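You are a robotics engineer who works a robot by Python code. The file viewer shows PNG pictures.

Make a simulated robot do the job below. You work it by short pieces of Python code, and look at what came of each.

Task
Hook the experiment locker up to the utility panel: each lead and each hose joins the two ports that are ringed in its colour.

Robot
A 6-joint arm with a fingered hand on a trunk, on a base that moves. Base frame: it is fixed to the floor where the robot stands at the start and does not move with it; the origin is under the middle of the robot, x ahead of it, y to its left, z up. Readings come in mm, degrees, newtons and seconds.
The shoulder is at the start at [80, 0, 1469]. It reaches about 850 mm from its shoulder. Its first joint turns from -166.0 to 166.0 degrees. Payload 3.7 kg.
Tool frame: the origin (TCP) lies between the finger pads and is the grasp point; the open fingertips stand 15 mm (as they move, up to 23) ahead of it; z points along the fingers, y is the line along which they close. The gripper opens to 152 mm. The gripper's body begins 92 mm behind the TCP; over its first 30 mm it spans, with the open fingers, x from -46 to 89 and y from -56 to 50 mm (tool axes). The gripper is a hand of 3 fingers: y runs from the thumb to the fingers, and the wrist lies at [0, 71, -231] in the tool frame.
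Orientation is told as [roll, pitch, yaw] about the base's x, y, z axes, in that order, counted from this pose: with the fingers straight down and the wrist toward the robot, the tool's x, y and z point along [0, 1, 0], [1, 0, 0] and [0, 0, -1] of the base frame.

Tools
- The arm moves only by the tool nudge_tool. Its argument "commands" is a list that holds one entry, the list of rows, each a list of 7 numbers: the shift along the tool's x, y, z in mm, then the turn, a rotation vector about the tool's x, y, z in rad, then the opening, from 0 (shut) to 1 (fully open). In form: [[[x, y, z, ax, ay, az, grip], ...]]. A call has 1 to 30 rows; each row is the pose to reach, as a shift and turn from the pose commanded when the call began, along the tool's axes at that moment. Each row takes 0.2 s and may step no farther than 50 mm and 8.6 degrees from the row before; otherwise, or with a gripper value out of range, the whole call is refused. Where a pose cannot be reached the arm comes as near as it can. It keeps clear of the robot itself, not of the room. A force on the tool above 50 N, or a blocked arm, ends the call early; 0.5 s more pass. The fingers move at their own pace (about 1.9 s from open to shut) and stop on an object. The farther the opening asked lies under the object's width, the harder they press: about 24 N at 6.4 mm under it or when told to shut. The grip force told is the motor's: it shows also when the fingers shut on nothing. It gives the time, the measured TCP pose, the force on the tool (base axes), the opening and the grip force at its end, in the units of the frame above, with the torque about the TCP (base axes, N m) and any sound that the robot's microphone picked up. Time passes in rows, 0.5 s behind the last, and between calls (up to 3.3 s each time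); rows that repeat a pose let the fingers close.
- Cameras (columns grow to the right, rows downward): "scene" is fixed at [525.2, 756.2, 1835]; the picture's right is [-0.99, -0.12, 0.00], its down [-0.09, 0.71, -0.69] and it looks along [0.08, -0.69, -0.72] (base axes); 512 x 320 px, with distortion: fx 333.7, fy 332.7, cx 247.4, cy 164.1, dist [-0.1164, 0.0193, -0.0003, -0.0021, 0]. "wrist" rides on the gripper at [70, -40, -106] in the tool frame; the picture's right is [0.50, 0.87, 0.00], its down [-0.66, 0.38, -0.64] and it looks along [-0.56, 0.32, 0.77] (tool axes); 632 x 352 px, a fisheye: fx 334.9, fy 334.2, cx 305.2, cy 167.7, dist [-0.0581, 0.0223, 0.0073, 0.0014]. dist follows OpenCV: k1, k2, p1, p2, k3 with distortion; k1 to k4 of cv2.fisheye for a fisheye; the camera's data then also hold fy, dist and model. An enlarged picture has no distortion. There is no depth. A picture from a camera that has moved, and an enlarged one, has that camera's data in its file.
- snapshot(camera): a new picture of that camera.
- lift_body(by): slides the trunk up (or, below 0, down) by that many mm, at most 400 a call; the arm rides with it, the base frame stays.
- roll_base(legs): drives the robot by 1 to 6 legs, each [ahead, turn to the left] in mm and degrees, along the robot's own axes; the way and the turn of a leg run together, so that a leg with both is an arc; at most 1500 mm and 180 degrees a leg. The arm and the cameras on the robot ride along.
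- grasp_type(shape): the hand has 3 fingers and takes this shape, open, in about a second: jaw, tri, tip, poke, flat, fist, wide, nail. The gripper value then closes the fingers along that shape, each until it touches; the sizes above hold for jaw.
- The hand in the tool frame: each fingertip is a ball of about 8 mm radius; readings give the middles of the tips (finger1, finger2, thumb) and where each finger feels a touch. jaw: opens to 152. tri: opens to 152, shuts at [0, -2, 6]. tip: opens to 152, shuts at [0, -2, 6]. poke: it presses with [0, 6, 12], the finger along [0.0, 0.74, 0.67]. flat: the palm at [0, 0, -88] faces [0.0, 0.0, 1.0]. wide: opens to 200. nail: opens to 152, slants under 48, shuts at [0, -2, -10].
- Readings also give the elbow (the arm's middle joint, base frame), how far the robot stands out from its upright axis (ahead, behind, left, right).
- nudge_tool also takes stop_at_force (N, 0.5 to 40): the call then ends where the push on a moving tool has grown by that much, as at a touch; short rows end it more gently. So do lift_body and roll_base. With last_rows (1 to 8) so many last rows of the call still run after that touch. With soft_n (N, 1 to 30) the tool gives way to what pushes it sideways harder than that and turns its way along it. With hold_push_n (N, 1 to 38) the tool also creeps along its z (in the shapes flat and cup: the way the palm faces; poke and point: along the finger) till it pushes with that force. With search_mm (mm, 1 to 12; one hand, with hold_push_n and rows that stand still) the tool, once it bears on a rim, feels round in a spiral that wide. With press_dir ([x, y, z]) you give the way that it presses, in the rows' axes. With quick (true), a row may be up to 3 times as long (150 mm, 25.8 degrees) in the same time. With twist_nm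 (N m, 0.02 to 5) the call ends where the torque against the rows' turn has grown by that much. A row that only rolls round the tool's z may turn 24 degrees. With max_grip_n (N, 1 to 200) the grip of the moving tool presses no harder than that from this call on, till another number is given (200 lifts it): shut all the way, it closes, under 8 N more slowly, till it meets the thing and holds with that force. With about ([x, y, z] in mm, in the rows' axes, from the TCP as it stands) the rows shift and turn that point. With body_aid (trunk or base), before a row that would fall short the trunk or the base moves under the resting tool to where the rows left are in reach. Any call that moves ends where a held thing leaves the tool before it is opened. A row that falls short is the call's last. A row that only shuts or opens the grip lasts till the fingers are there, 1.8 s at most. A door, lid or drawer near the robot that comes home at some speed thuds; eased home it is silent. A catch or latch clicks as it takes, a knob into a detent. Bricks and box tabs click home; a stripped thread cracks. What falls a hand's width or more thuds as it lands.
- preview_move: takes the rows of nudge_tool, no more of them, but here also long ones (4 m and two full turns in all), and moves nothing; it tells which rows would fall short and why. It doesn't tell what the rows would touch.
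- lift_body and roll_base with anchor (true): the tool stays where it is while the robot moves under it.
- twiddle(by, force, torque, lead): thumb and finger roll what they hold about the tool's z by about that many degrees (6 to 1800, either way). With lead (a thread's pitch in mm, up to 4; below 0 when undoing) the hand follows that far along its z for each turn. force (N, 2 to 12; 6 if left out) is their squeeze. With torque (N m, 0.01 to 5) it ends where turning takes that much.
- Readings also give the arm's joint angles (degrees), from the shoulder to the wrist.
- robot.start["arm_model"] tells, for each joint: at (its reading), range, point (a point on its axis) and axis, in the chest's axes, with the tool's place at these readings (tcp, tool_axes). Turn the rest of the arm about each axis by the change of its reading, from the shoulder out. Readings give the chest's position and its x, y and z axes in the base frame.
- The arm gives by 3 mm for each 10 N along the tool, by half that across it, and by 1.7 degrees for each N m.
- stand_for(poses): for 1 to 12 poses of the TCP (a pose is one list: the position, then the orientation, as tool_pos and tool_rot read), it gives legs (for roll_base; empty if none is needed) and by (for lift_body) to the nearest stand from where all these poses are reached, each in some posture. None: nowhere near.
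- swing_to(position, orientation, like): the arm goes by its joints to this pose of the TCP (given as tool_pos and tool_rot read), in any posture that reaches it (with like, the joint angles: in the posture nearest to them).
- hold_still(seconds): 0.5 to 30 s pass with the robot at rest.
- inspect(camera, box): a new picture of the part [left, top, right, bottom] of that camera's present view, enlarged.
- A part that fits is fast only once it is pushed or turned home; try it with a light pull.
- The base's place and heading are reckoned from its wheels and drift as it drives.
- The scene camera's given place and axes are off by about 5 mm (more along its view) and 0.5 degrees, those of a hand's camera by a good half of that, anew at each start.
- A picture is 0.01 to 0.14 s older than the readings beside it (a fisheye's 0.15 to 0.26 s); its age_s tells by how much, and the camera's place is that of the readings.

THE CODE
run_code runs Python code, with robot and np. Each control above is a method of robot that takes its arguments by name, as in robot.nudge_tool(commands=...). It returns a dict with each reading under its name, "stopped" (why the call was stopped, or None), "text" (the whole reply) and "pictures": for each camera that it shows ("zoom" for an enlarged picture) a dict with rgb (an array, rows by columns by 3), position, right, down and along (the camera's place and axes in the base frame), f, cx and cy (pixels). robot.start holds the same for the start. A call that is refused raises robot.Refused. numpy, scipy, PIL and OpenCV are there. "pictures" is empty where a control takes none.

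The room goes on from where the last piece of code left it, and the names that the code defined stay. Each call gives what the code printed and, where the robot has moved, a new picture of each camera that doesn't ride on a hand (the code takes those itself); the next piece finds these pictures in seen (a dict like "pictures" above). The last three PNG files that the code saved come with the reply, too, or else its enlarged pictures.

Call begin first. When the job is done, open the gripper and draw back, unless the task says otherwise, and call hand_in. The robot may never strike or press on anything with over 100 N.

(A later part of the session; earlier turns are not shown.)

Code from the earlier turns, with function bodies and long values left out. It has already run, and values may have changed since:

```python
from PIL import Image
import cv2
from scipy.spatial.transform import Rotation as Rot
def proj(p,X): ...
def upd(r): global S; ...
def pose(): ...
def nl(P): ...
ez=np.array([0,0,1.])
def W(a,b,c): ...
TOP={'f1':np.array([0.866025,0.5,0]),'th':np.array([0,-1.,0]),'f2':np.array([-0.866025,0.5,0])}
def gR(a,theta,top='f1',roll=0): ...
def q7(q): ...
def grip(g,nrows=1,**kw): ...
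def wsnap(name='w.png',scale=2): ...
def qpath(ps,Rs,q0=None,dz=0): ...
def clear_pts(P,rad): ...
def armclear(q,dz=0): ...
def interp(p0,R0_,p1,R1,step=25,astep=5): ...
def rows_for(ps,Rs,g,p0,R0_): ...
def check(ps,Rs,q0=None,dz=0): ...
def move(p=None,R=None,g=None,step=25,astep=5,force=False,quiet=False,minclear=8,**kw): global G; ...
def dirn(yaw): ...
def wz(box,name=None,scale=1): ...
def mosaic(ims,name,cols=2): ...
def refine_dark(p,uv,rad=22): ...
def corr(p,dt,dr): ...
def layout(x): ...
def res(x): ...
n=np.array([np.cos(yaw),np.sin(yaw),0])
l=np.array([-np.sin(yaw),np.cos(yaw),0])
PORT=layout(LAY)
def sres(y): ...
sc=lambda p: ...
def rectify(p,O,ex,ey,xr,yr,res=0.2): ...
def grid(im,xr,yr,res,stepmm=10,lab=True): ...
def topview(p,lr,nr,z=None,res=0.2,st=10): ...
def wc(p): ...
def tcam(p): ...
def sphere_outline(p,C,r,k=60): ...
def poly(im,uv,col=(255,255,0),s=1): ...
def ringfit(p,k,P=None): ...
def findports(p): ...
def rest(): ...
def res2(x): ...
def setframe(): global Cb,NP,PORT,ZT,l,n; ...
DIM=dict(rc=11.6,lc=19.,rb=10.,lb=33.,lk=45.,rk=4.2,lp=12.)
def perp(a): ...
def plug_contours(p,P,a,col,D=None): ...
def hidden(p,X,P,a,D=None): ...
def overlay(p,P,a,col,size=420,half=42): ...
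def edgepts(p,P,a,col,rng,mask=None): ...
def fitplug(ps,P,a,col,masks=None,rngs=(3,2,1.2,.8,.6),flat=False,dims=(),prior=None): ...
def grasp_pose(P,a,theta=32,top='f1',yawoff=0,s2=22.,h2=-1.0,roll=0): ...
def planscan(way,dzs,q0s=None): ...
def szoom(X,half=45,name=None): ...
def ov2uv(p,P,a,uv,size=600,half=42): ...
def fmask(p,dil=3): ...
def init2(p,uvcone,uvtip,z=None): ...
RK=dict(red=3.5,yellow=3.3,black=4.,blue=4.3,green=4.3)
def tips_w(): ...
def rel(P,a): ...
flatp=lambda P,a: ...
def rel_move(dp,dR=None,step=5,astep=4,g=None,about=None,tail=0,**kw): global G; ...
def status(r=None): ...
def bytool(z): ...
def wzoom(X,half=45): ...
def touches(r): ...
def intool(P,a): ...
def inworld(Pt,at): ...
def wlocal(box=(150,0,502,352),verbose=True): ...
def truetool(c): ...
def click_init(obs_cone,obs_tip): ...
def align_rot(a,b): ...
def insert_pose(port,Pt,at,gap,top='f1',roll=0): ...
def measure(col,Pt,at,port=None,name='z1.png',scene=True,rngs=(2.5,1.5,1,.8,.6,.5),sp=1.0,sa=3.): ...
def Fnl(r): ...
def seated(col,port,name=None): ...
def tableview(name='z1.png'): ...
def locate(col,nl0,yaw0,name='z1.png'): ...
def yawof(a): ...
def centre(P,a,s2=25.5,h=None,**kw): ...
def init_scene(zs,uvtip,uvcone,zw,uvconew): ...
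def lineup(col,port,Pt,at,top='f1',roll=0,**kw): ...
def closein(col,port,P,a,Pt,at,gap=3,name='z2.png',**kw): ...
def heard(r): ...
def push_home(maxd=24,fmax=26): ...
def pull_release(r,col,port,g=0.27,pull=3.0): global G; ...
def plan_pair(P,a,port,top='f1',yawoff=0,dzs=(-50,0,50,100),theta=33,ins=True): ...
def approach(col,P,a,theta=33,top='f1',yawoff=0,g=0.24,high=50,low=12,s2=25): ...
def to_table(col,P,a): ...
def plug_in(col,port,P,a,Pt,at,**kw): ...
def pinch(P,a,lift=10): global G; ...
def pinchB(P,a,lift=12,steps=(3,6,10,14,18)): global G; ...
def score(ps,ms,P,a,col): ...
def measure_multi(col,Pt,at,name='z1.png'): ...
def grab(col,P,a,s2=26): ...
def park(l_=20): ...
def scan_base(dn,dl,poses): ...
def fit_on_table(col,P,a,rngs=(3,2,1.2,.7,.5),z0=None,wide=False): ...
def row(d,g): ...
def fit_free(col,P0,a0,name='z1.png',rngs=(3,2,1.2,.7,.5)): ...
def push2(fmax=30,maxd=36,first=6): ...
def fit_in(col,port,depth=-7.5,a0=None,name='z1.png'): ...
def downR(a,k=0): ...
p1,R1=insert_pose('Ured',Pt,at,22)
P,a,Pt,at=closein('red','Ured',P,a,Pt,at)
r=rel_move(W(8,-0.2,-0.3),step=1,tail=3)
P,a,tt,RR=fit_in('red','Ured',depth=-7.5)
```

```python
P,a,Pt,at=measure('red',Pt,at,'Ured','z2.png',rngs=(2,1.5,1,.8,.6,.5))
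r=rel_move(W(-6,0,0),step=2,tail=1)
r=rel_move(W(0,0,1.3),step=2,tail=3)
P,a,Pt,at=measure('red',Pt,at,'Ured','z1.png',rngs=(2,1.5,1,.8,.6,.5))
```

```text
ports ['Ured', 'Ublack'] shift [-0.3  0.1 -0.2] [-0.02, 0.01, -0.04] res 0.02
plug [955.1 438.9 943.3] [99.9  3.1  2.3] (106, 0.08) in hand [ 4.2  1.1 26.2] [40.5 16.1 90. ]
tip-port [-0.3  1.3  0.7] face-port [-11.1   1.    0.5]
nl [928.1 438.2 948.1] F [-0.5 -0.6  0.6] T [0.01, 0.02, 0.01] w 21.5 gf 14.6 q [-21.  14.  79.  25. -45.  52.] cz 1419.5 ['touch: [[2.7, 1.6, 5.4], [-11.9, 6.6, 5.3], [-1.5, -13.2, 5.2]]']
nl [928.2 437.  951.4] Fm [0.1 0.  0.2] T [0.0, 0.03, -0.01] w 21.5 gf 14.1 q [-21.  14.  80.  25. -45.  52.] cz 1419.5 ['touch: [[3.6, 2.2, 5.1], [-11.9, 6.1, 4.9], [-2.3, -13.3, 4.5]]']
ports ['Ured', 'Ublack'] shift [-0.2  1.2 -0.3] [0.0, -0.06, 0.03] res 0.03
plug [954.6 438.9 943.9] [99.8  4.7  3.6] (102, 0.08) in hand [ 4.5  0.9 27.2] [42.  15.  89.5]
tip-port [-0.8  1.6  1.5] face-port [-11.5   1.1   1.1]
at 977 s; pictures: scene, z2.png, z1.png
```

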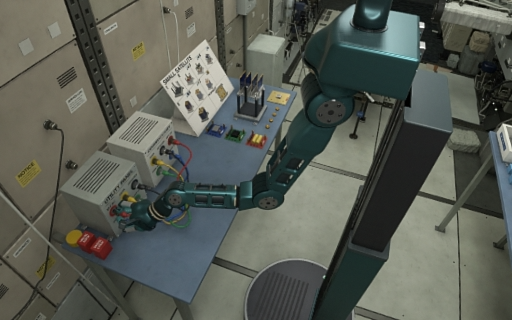

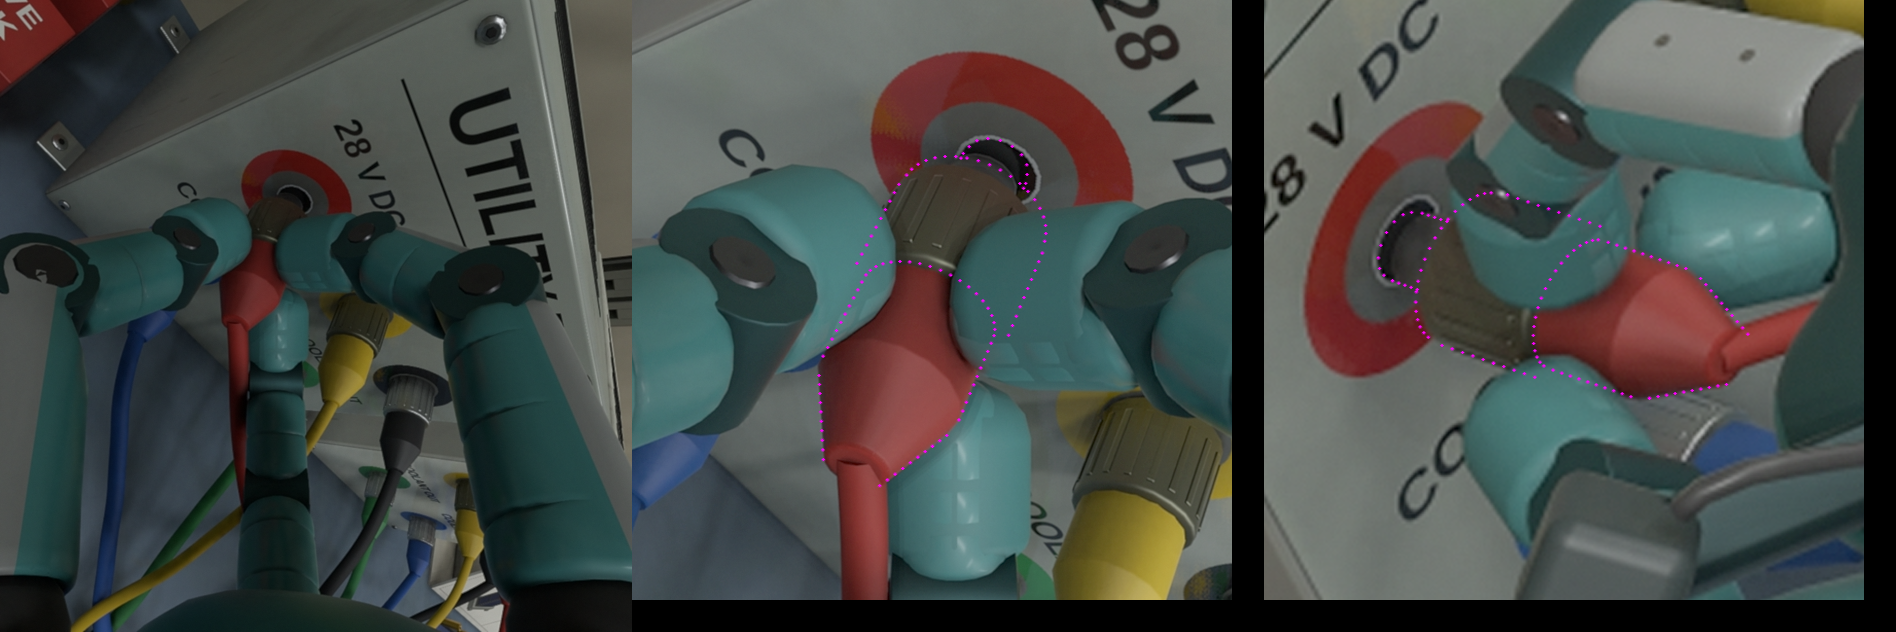

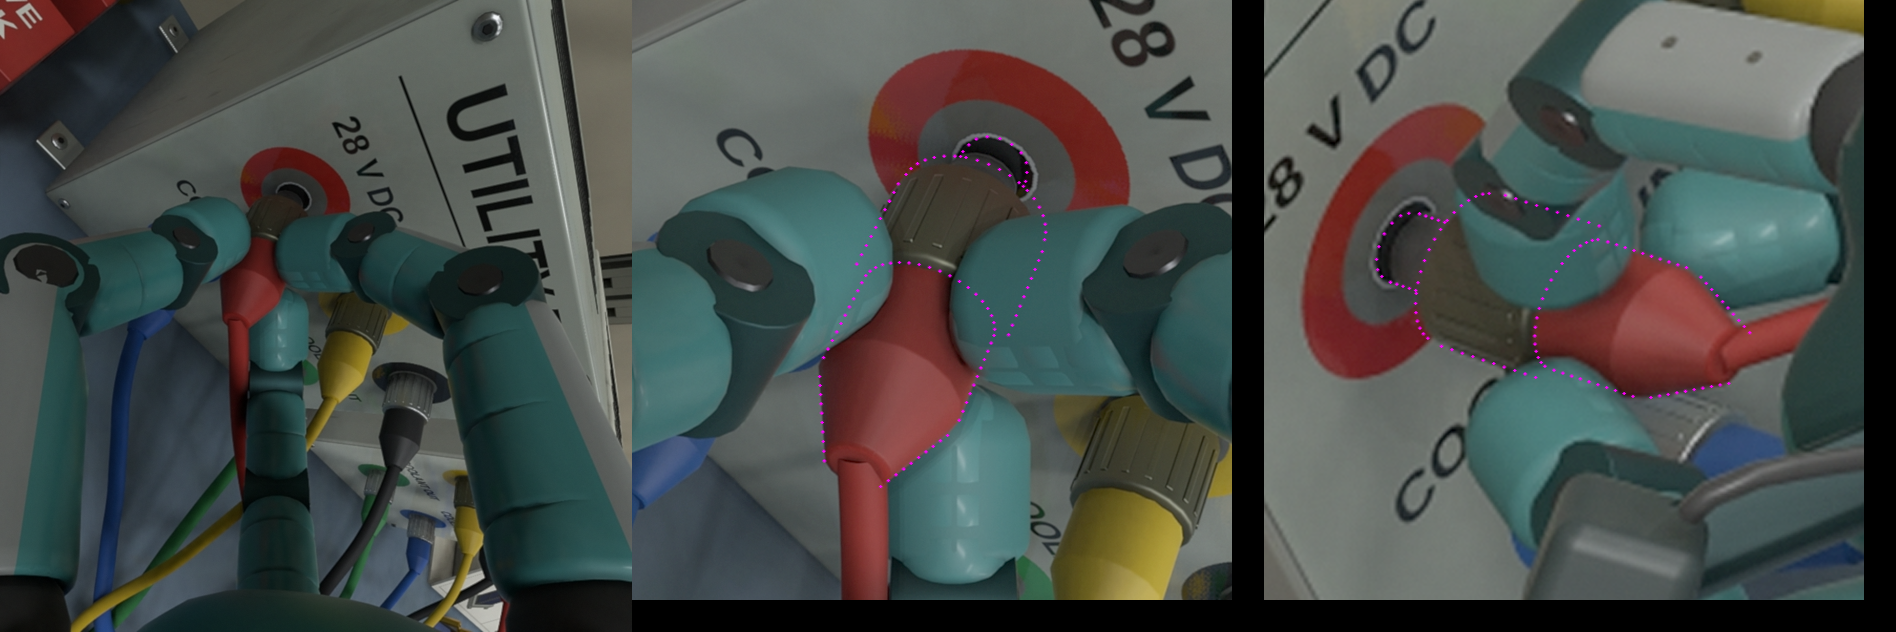

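```python
def bright(p,g=0.55,size=800):
    im=p['rgb'].astype(float)/255; im=np.clip(im*1.5,0,1)**g
    im=(im*255).astype(np.uint8); s=size/im.shape[0]
    return cv2.resize(im,None,fx=s,fy=s,interpolation=cv2.INTER_CUBIC)
y,cw=wlocal()
zw=corr(wzoom(PORT['Ured']-4*n,17),y[:3],y[3:]);zs=szoom(PORT['Ured']-4*n,17)
print(zw['rgb'].shape,zs['rgb'].shape,DIM, RK['red'], nl(zw['position']),nl(zs['position']))
A=bright(zw);B=bright(zs)
Image.fromarray(np.hstack([A,B[:, max(0,B.shape[1]//2-450):B.shape[1]//2+450]])).save('z1.png')
```

```text
ports ['Ured', 'Ublack'] shift [-0.2  1.2 -0.3] [0.0, -0.06, 0.04] res 0.03
(632, 632, 3) (320, 512, 3) {'rc': 11.05, 'lc': 18.0, 'rb': 9.35, 'lb': 32.0, 'lk': 44.0, 'rk': 3.5, 'lp': 10.8} 3.5 [ 850.5  510.4 1029.4] [ 316.1  870.9 1840.3]
at 977 s; pictures: z1.png
```

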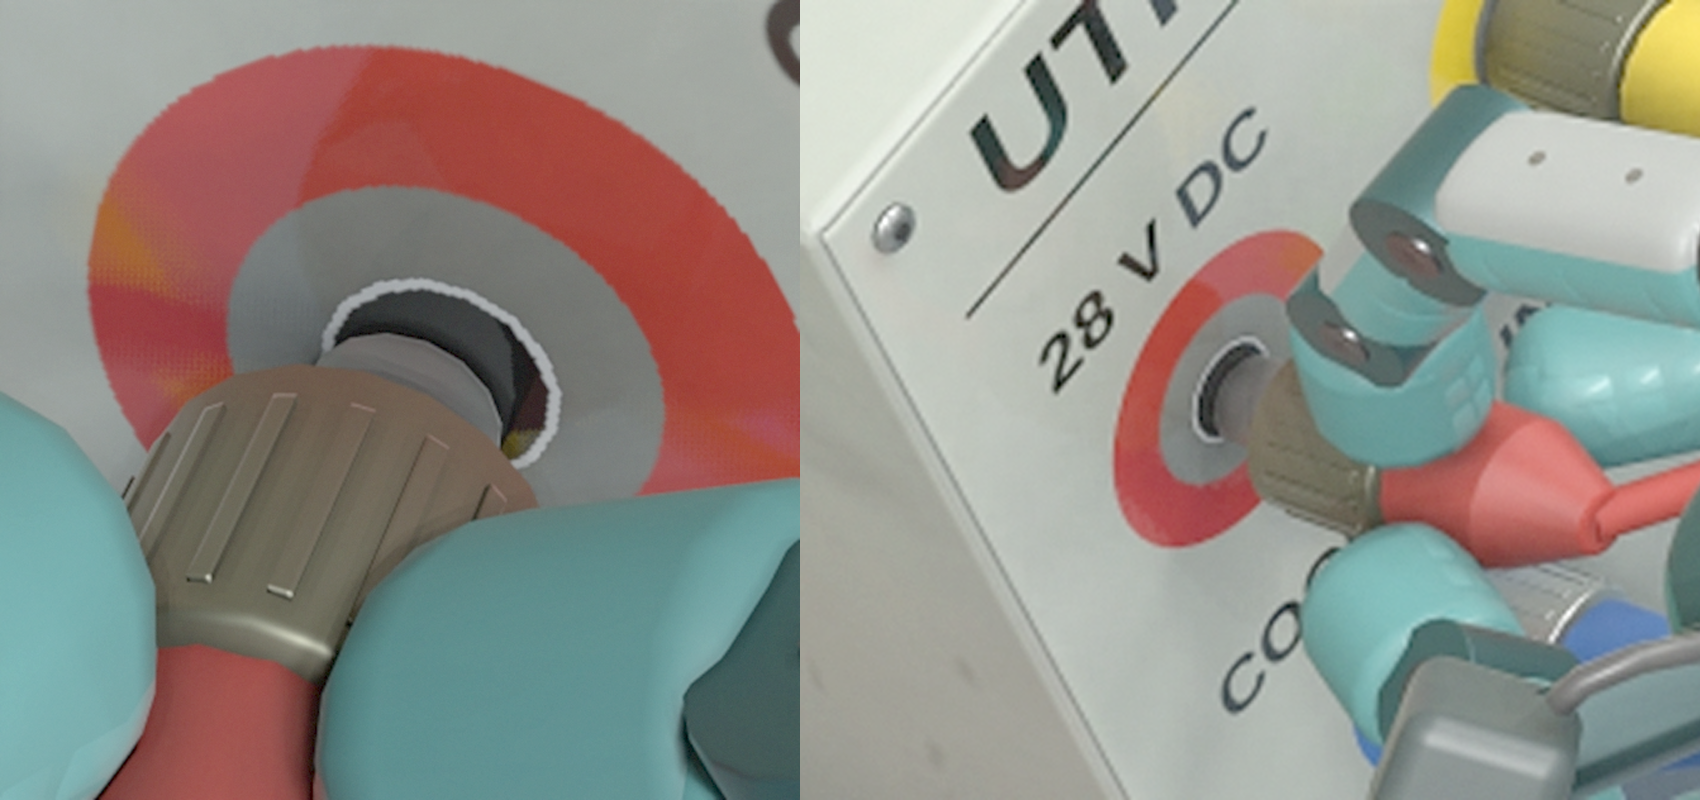

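```python
def onpanel(p,C,half=11,ppm=36):
    N=int(2*half*ppm); u=(np.arange(N)-N/2+.5)/ppm
    U,V=np.meshgrid(u,u)
    X=C[None,None,:]-U[...,None]*l-V[...,None]*ez
    d=X-np.array(p['position']); zc=d@np.array(p['along'])
    mx=(p['f']*(d@np.array(p['right']))/zc+p['cx']).astype(np.float32); my=(p['f']*(d@np.array(p['down']))/zc+p['cy']).astype(np.float32)
    im=cv2.remap(p['rgb'],mx,my,cv2.INTER_CUBIC).astype(float)/255
    im=(np.clip(im*1.5,0,1)**.55*255).astype(np.uint8).copy()
    for k in range(-10,11,1):
        c=int(N/2+k*ppm); col=(255,255,0) if k%5==0 else (0,200,255)
        for j in range(-10,11): cv2.circle(im,(c,int(N/2+j*ppm)),2 if (k%5==0 and j%5==0) else 1,col,-1)
    return im
def pinview(port,name='z1.png'):
    y,cw=wlocal()
    zw=corr(wzoom(PORT[port]-2*n,17),y[:3],y[3:]);zs=szoom(PORT[port]-2*n,17)
    Image.fromarray(np.hstack([onpanel(zw,PORT[port]),onpanel(zs,PORT[port])])).save(name)
    return zw,zs
zw,zs=pinview('Ured')
print(np.array(proj(zw,PORT['Ured'][None])), zw['f'],zw['cx'],zw['cy'])
```

```text
ports ['Ured', 'Ublack'] shift [-0.2  1.3 -0.3] [0.0, -0.06, 0.04] res 0.03
[337.4 319. ] 2357.6 209.4 840.9
at 977 s; pictures: z1.png
```

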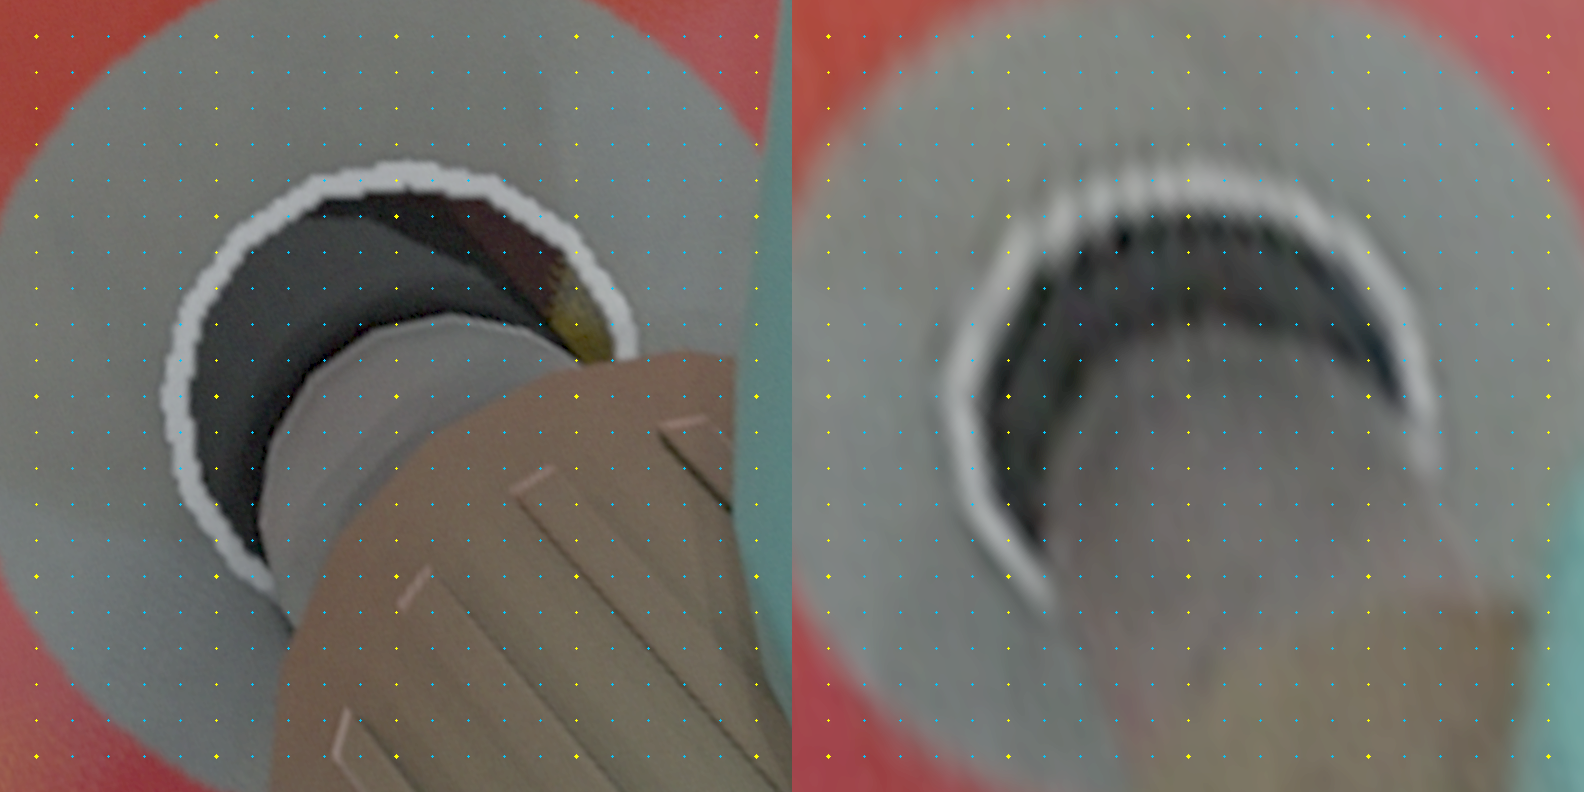

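```python
def fit_tip(col,port,tip,name='z1.png'):
    DIM['rk']=RK[col]
    y,cw=wlocal();tt,RR=truetool(cw);T=PORT[port]+tip;P0=T-DIM['lp']*n
    zw=corr(wzoom(P0-18*n,42),y[:3],y[3:]);zs=szoom(P0-14*n,42);ps=[zw,zs];ms=[fmask(zw),fmask(zs,2)]
    out=[]
    for tl in (-3,3,8):
        a1=Rot.from_rotvec(l*np.radians(tl)).apply(n);P1=T-DIM['lp']*a1
        P,a,e=fitplug(ps,P1,a1,col,ms,rngs=(2,1.2,.8,.6,.5),prior=lambda P,a:list((P+DIM['lp']*a-T)*np.array([3,3,3.])))
        s=score(ps,ms,P,a,col);out.append((sum(g-0.4*t for g,t in s),P,a,e))
    out.sort(key=lambda o:-o[0])
    for o in out: print(round(o[0]),'tip-port',nl(o[1]+DIM['lp']*o[2]-PORT[port]),'axis',nl(o[2]*100),o[3],'in hand',RR.T@(o[1]-tt),RR.T@o[2]*100)
    _,P,a,e=out[0]
    mosaic([overlay(p,P,a,col,600) for p in ps],name,2)
    return P,a,tt,RR
P,a,tt,RR=fit_tip('red','Ured',W(-0.9,-0.75,-2.25))
print(rel(P,a))
```

```text
ports ['Ured', 'Ublack'] shift [-0.2  1.2 -0.3] [0.0, -0.06, 0.03] res 0.03
44 tip-port [-1.1 -0.1 -1.7] axis [99.9 -0.2 -5. ] (104, 0.08) in hand [ 2.1  0.8 27.8] [32.9 15.5 93.2]
33 tip-port [-1.1 -0.2 -1.7] axis [99.9 -0.5 -4.8] (98, 0.07) in hand [ 2.1  0.9 27.8] [32.9 15.8 93.1]
7 tip-port [-1.2  0.2 -2.3] axis [ 98.7   1.8 -15.9] (74, 0.11) in hand [ 2.7  1.1 27.6] [24.7  8.6 96.5]
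[[-22.   -0.6  15.2]
 [-24.5 -16.6  -2.1]
 [-23.9  14.3  -1.8]]
at 977 s; pictures: z1.png
```

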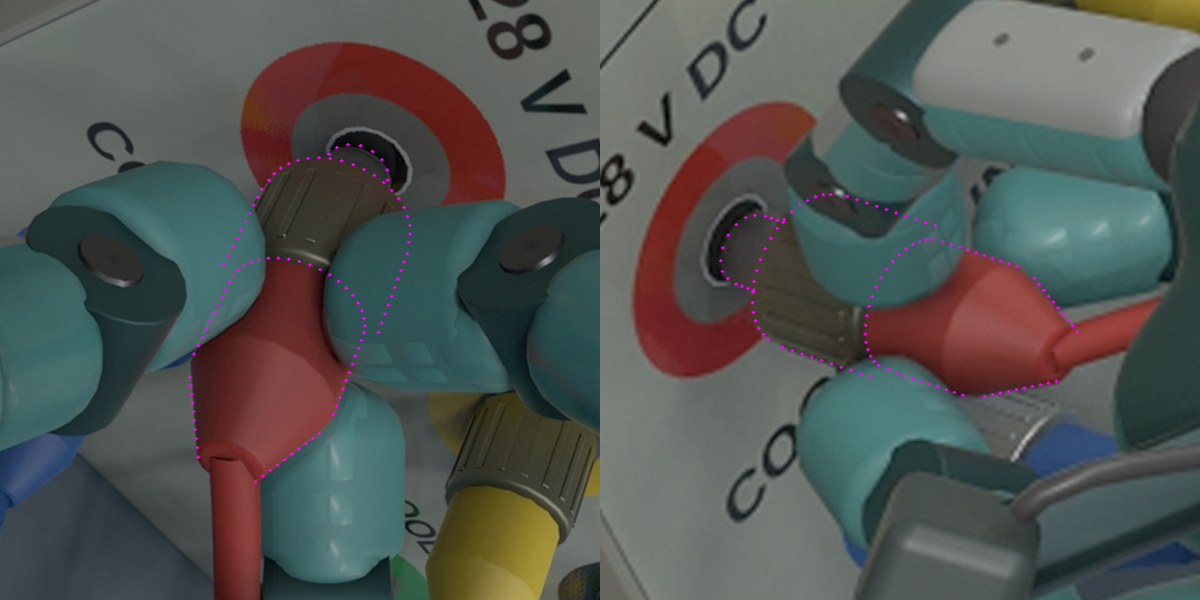

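```python
T=P+DIM['lp']*a
r=rel_move(W(0,0.4,2.0),dR=align_rot(a,n),about=T,step=1,astep=1.5,tail=3)
zw,zs=pinview('Ured')
```

```text
nl [927.4 436.4 952.7] Fm [-0.4 -0.3 -0.6] T [-0.03, 0.0, 0.01] w 21.5 gf 13.8 q [-21.  13.  79.  25. -41.  50.] cz 1419.5 ['touch: [[3.8, 2.1, 5.3], [-11.6, 6.4, 5.5], [-2.9, -13.2, 4.7]]']
ports ['Ured', 'Ublack'] shift [-0.2  2.1 -0.5] [0.03, -0.01, -0.04] res 0.03
at 979 s; pictures: scene, z1.png
```

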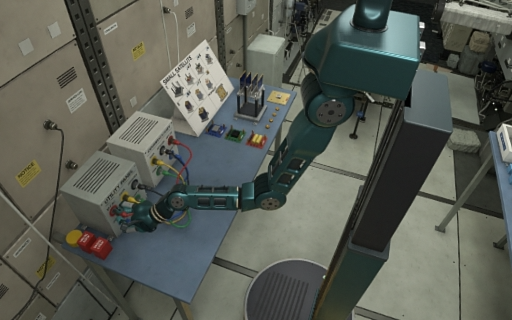

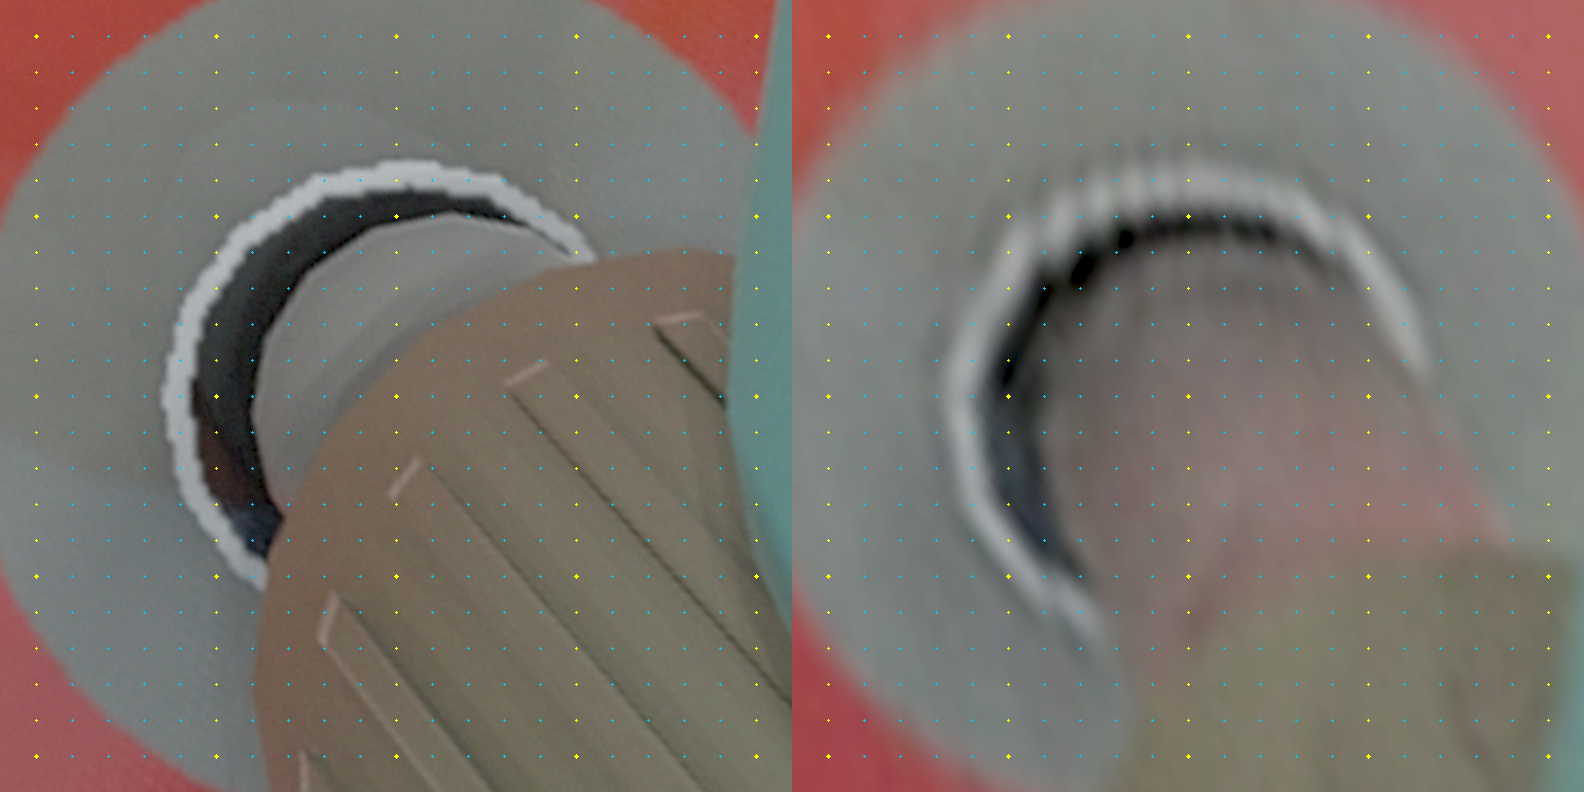

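```python
t,R=pose()
rows=[row(W(0.3,0.6,-0.3),0.0)]*2+[row(W(i,0.6,-0.3),0.0) for i in range(1,7)]+[row(W(6,0.6,-0.3),0.0)]*3
r=upd(robot.nudge_tool(commands=[rows]));status(r);print(r['fingertips'])
zw,zs=pinview('Ured')
P,a,tt,RR=fit_tip('red','Ured',W(3,0,0),'z2.png');print(rel(P,a),nl(tt))
```

```text
nl [930.1 439.4 952.1] Fm [-5.  -0.2  1.6] T [-0.02, 0.03, 0.01] w 21.0 gf 20.0 q [-21.  14.  78.  26. -41.  50.] cz 1419.9 ['touch: [[1.9, 2.7, 7.2], [-13.4, 5.8, 4.9], [-2.3, -12.8, 4.9]]']
[[7.3, 3.2, 1.8], [-15.9, 8.9, 4.6], [-0.4, -17.7, 5.9]]
ports ['Ured', 'Uyellow', 'Ublack'] shift [ 0.7  0.  -0.1] [0.05, -0.0, -0.0] res 0.17
ports ['Ured', 'Uyellow', 'Ublack'] shift [ 0.7  0.  -0.1] [0.05, 0.0, -0.01] res 0.21
28 tip-port [2.3 0.7 0.6] axis [100.   -0.6  -0.3] (104, 0.08) in hand [ 1.4  1.  28.1] [32.2 15.8 93.3]
23 tip-port [2.1 0.9 0.8] axis [100.   -0.1  -0. ] (93, 0.08) in hand [ 1.6  0.8 27.8] [32.7 15.5 93.2]
6 tip-port [ 2.9  0.3 -2.4] axis [ 98.6   0.8 -16.8] (77, 0.13) in hand [ 0.4  1.  29.3] [19.1  6.8 97.9]
[[-23.1   1.   15.4]
 [-27.1 -14.9  -2.2]
 [-25.   15.8  -1.6]] [930.9 439.5 952. ]
at 981 s; pictures: scene, z1.png, z2.png
```

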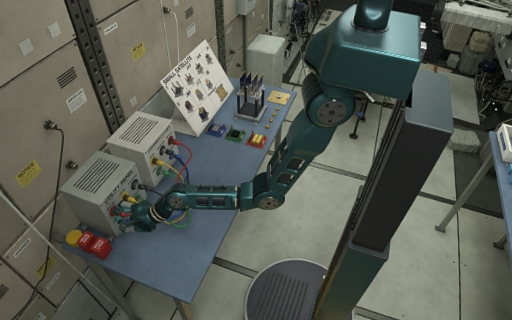

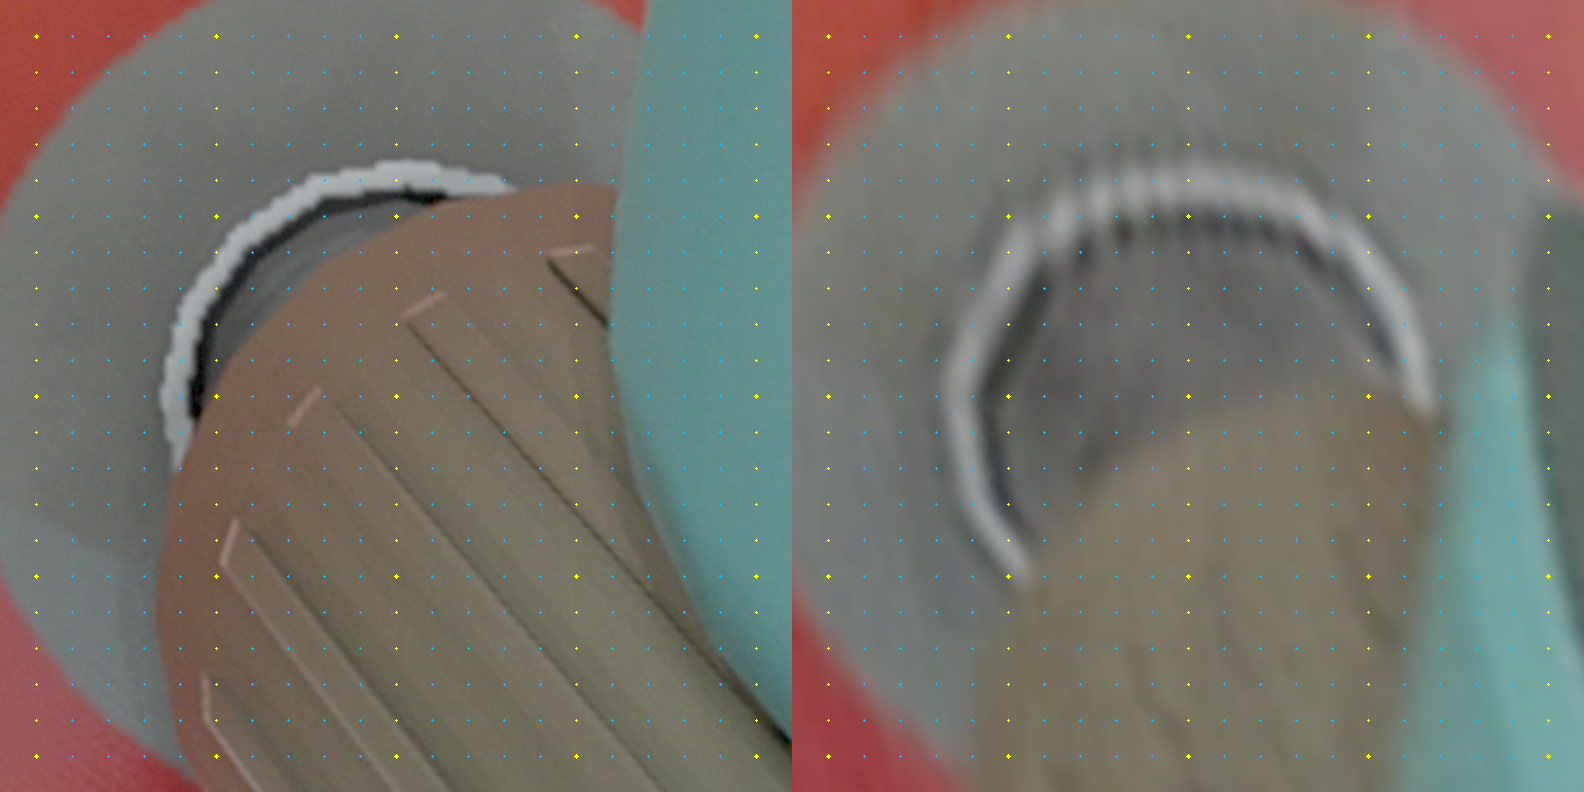

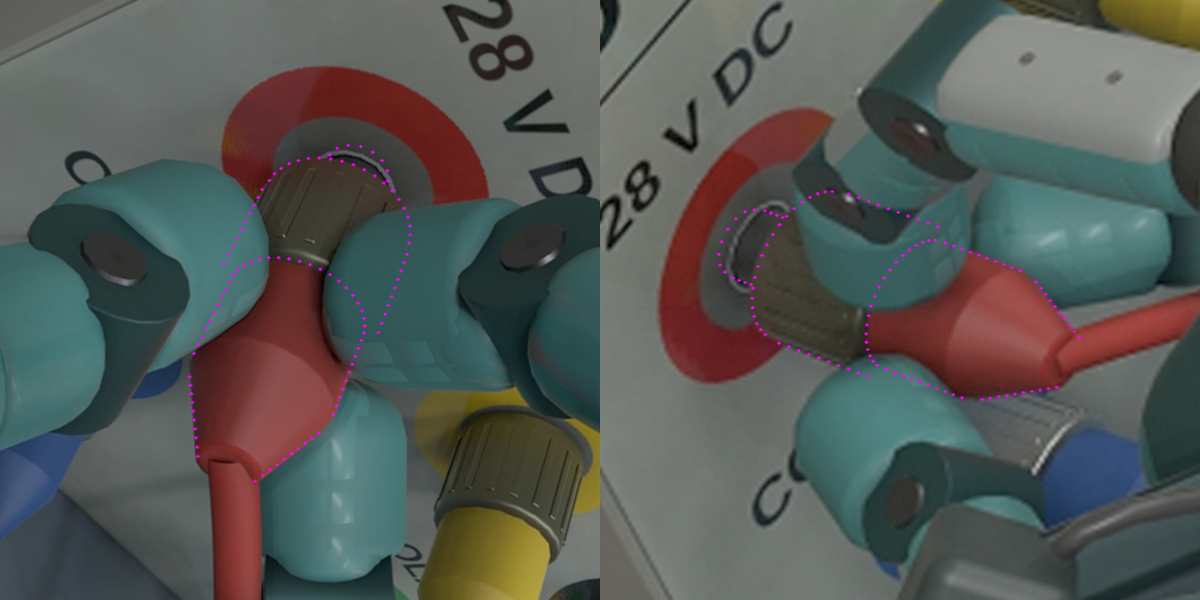

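```python
w0=r['gripper_width']
for i in range(5):
    r=rel_move(W(3,-0.1,-0.15),step=1.5,tail=2)
    if heard(r) or r['stopped'] or Fnl(r)[0]<-17 or r['gripper_width']<w0-2.5: break
print(r['fingertips'])
P,a,tt,RR=fit_in('red','Ured',depth=(0.5 if heard(r) else -6))
```

```text
nl [932.1 439.6 951.6] Fm [-6.   0.5  0.9] T [-0.03, -0.01, -0.03] w 21.0 gf 19.9 q [-21.  14.  77.  26. -41.  50.] cz 1419.9 ['touch: [[2.8, 2.3, 8.2], [-12.3, 6.7, 5.2], [-2.6, -12.6, 4.9]]']
nl [933.3 438.7 952.2] Fm [-10.8  -0.6   3. ] T [0.0, -0.03, -0.06] w 21.3 gf 19.8 q [-21.  14.  76.  26. -41.  49.] cz 1420.2 ['touch: [[3.0, 3.4, 8.0], [-13.2, 6.4, 5.0], [-2.4, -13.5, 4.6]]']
nl [934.4 438.9 951.2] Fm [-14.3  -0.6   3.3] T [0.0, -0.01, -0.01] w 21.5 gf 19.7 q [-21.  15.  76.  26. -41.  49.] cz 1419.1 ['touch: [[3.2, 3.8, 7.9], [-12.4, 6.3, 5.2], [-2.1, -13.4, 4.8]]']
nl [940.  439.  951.5] Fm [-12.3  -0.6   4.2] T [-0.02, -0.04, -0.02] w 21.5 gf 20.5 q [-21.  15.  75.  27. -40.  48.] cz 1420.5 ['touch: [[3.3, 4.7, 8.1], [-13.1, 5.8, 4.1], [-2.3, -13.0, 4.7]]', 'heard: snap']
[[7.3, 3.2, 1.8], [-15.9, 8.9, 4.6], [-0.1, -18.3, 5.0]]
ports ['Uyellow', 'Ublack'] shift [-0.9  0.2 -0. ] [-0.14, 0.02, 0.02] res 0.06
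14 face-port [-2.1  2.4  3.3] axis [99.8  2.9  6.2] (96, 0.06)
12 face-port [-2.1  2.4  3.3] axis [99.8  2.8  6.3] (94, 0.06)
8 face-port [-0.1  0.8  0.2] axis [ 99.1  -0.6 -13.1] (73, 0.1)
tips rel [[-18.656707593099053, -0.3449955292205782, 13.297290067130216], [-24.32561112210775, -16.1118030325714, -3.960789603883993], [-22.021090594673435, 15.253329087065284, -3.2140150352439973]]
at 985 s; pictures: scene, z1.png
```

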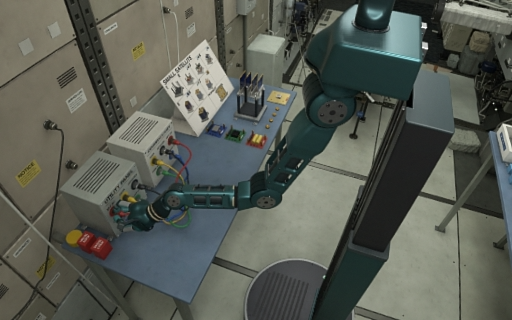

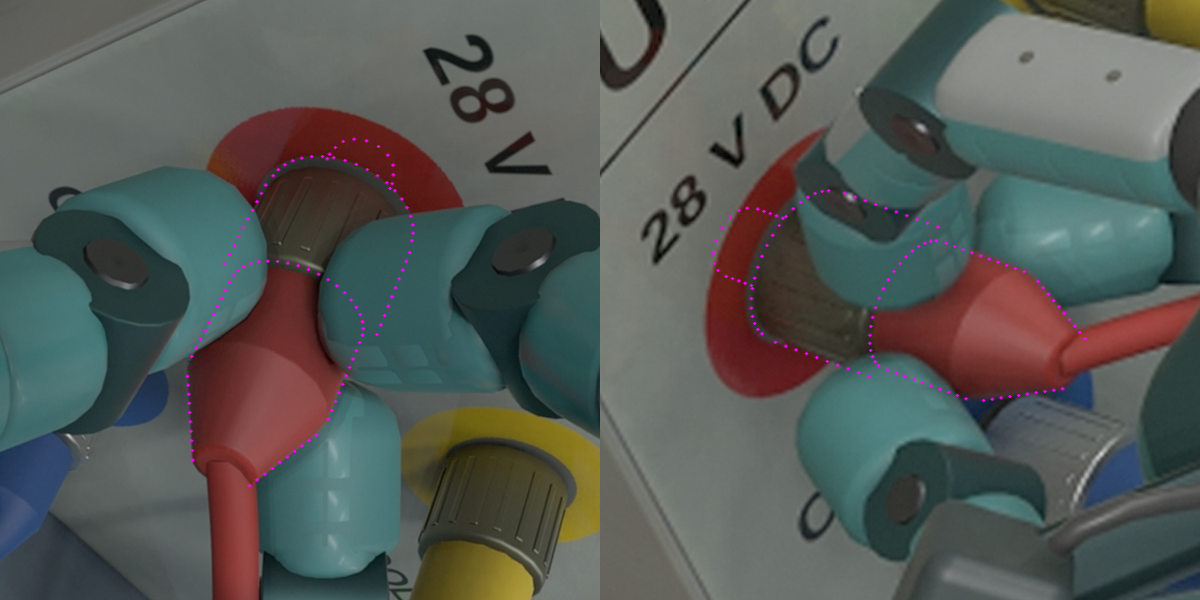

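```python
pull_release(r,'red','Ured')
```

```text
nl [939.7 438.8 951.6] Fm [-3.   1.7  1.4] T [-0.03, -0.02, 0.02] w 20.9 gf 20.2 q [-21.  15.  76.  27. -40.  48.] cz 1420.1 ['touch: [[2.7, 3.3, 7.7], [-13.1, 5.9, 4.8], [-1.6, -12.5, 5.2]]']
nl [937.2 438.3 951.2] Fm [2.6 1.6 1.1] T [-0.04, -0.04, 0.05] w 20.2 gf 19.9 q [-21.  14.  76.  26. -40.  49.] cz 1419.8 ['touch: [[2.3, 3.0, 7.1], [-13.1, 5.7, 4.9], [-1.5, -12.3, 5.3]]']
nl [936.9 438.3 951.4] Fm [5.3 0.8 0.1] T [0.0, -0.06, 0.0] w 19.8 gf 19.9 q [-21.  14.  77.  26. -40.  49.] cz 1420.3 ['touch: [[3.1, 3.0, 7.3], [-12.2, 5.7, 5.0], [-2.2, -13.2, 5.9]]']
Ured face-port [ 0.1  0.1 -0. ] [99.8  2.3  5.6] (50, 0.11)
nl [936.3 438.6 955.6] Fm [ 1.   0.3 -1.3] T [0.0, 0.05, -0.03] w 42.2 gf 0.0 q [-21.  14.  78.  26. -41.  50.] cz 1419.8 []
nl [922.4 439.5 954.1] F [ 0.5 -0.6  0.2] T [0.01, -0.03, 0.02] w 39.4 gf 0.0 q [-22.  12.  80.  25. -41.  51.] cz 1419.8 []
nl [902.  437.8 978.4] F [ 0.6 -0.6  0.5] T [0.01, -0.02, 0.01] w 40.9 gf 0.1 q [-23.   8.  91.  21. -47.  56.] cz 1419.8 []
Ured face-port [ 0.1  0.  -0. ] [100.    2.6   0.4] (108, 0.08)
at 994 s; pictures: scene, z2.png
```

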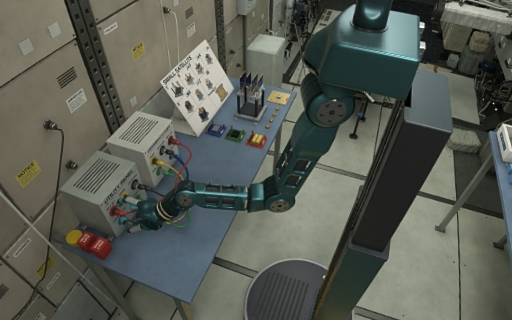

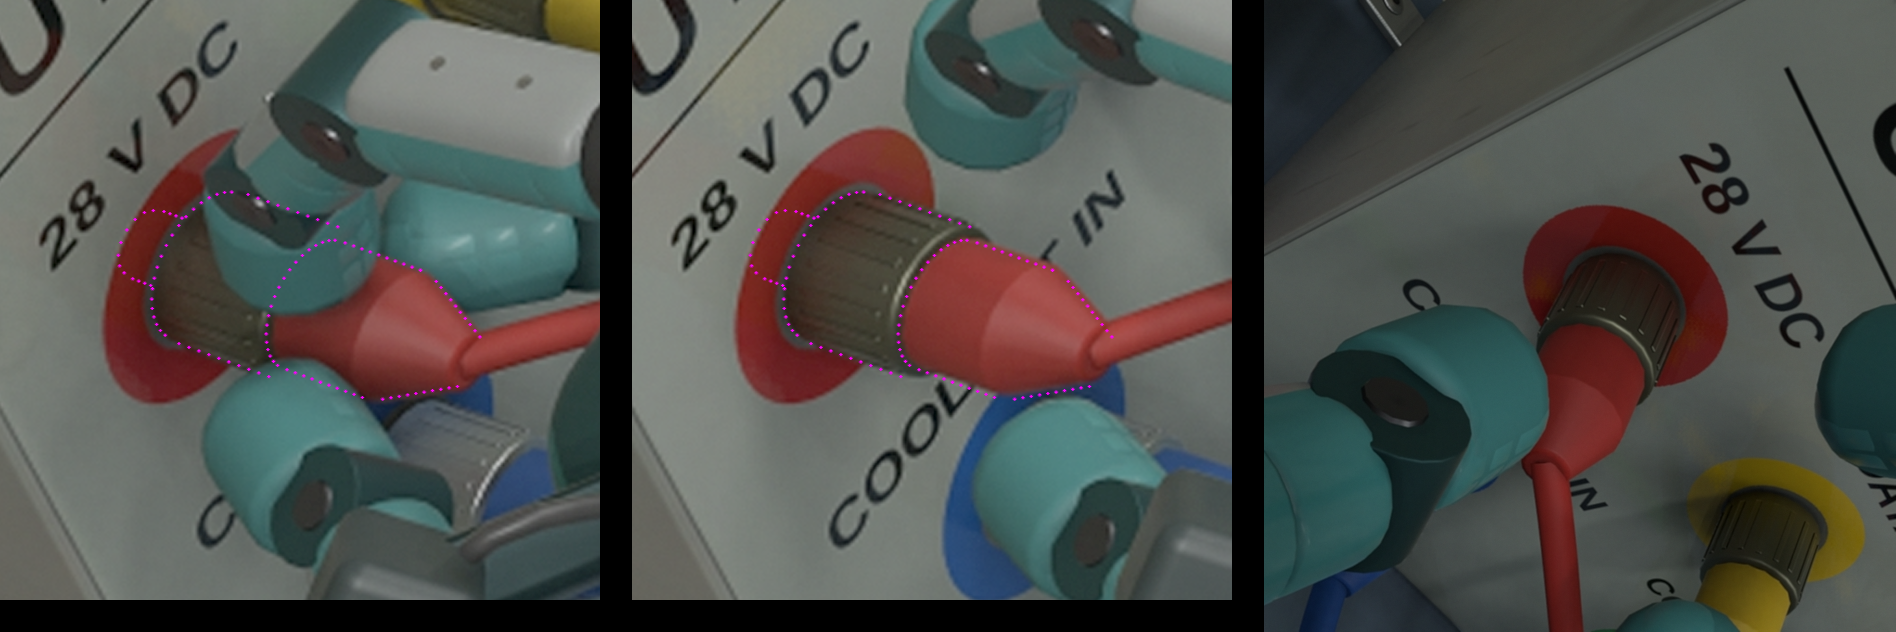

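```python
t,R=pose()
r=move(t+75*ez-35*n,R,step=15)
r=move(W(780,260,1090),gR(dirn(0),30))
r=move(W(760,20,1120),gR(dirn(-25),30))
r=upd(robot.hold_still(seconds=3));status(r)
ims=[]
for side in 'UL':
    for col in ('red','yellow','black','blue','green'):
        ims.append(cv2.resize(seated(col,side+col),(380,380),interpolation=cv2.INTER_AREA))
Image.fromarray(np.vstack([np.hstack(ims[:5]),np.hstack(ims[5:])])).save('z1.png')
z=robot.inspect(camera='scene',box=[85,130,225,240])['pictures']['zoom']; Image.fromarray(cv2.resize(z['rgb'],None,fx=2.5,fy=2.5,interpolation=cv2.INTER_CUBIC)).save('z2.png')
```

```text
nl [ 867.1  438.2 1054. ] F [ 0.5  0.2 -0.3] T [0.01, -0.01, 0.01] w 40.9 gf 0.0 q [-25.   6. 111.  15. -64.  66.] cz 1419.8 []
nl [ 780.5  261.3 1087.9] F [-0.9 -0.2  0.7] T [0.01, 0.0, 0.01] w 40.4 gf 0.1 q [  12.   -4.  137.   42. -100.   50.] cz 1419.8 []
nl [ 759.7   18.  1123.6] F [-0.7  0.3  0.3] T [0.01, 0.0, -0.02] w 40.4 gf 0.1 q [  47.   10.  132.   49. -111.   50.] cz 1419.7 []
nl [ 759.9   18.  1123.5] Fm [-0.1  0.   0. ] T [0.0, -0.02, 0.0] w 40.4 gf 0.1 q [  47.    9.  132.   48. -111.   50.] cz 1419.5 []
Ured face-port [ 0.1 -0.   0. ] [100.    1.6  -1.5] (109, 0.09)
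Uyellow face-port [ 0.2  0.4 -0. ] [99.6  2.8  8.5] (106, 0.13)
Ublack face-port [ 1.3 -0.   0. ] [99.8  2.4  6. ] (112, 0.17)
Ublue face-port [-0.   0.1 -0. ] [99.7  5.3  4.9] (108, 0.14)
Ugreen face-port [ 0.   0.2 -0. ] [100.   -2.5  -1. ] (88, 0.11)
Lred face-port [ 1.9  0.1 -0. ] [99.   4.7 13.6] (104, 0.1)
Lyellow face-port [ 1.8  0.  -0. ] [99.4  6.4  9.1] (102, 0.08)
Lblack face-port [ 2.   0.2 -0. ] [99.4  7.8  7.2] (104, 0.07)
Lblue face-port [-1. -0.  0.] [99.9 -1.6 -3.4] (94, 0.11)
Lgreen face-port [-0.8 -0.   0. ] [100.   -1.3   0.9] (91, 0.1)
at 1003 s; pictures: scene, z1.png, z2.png
```

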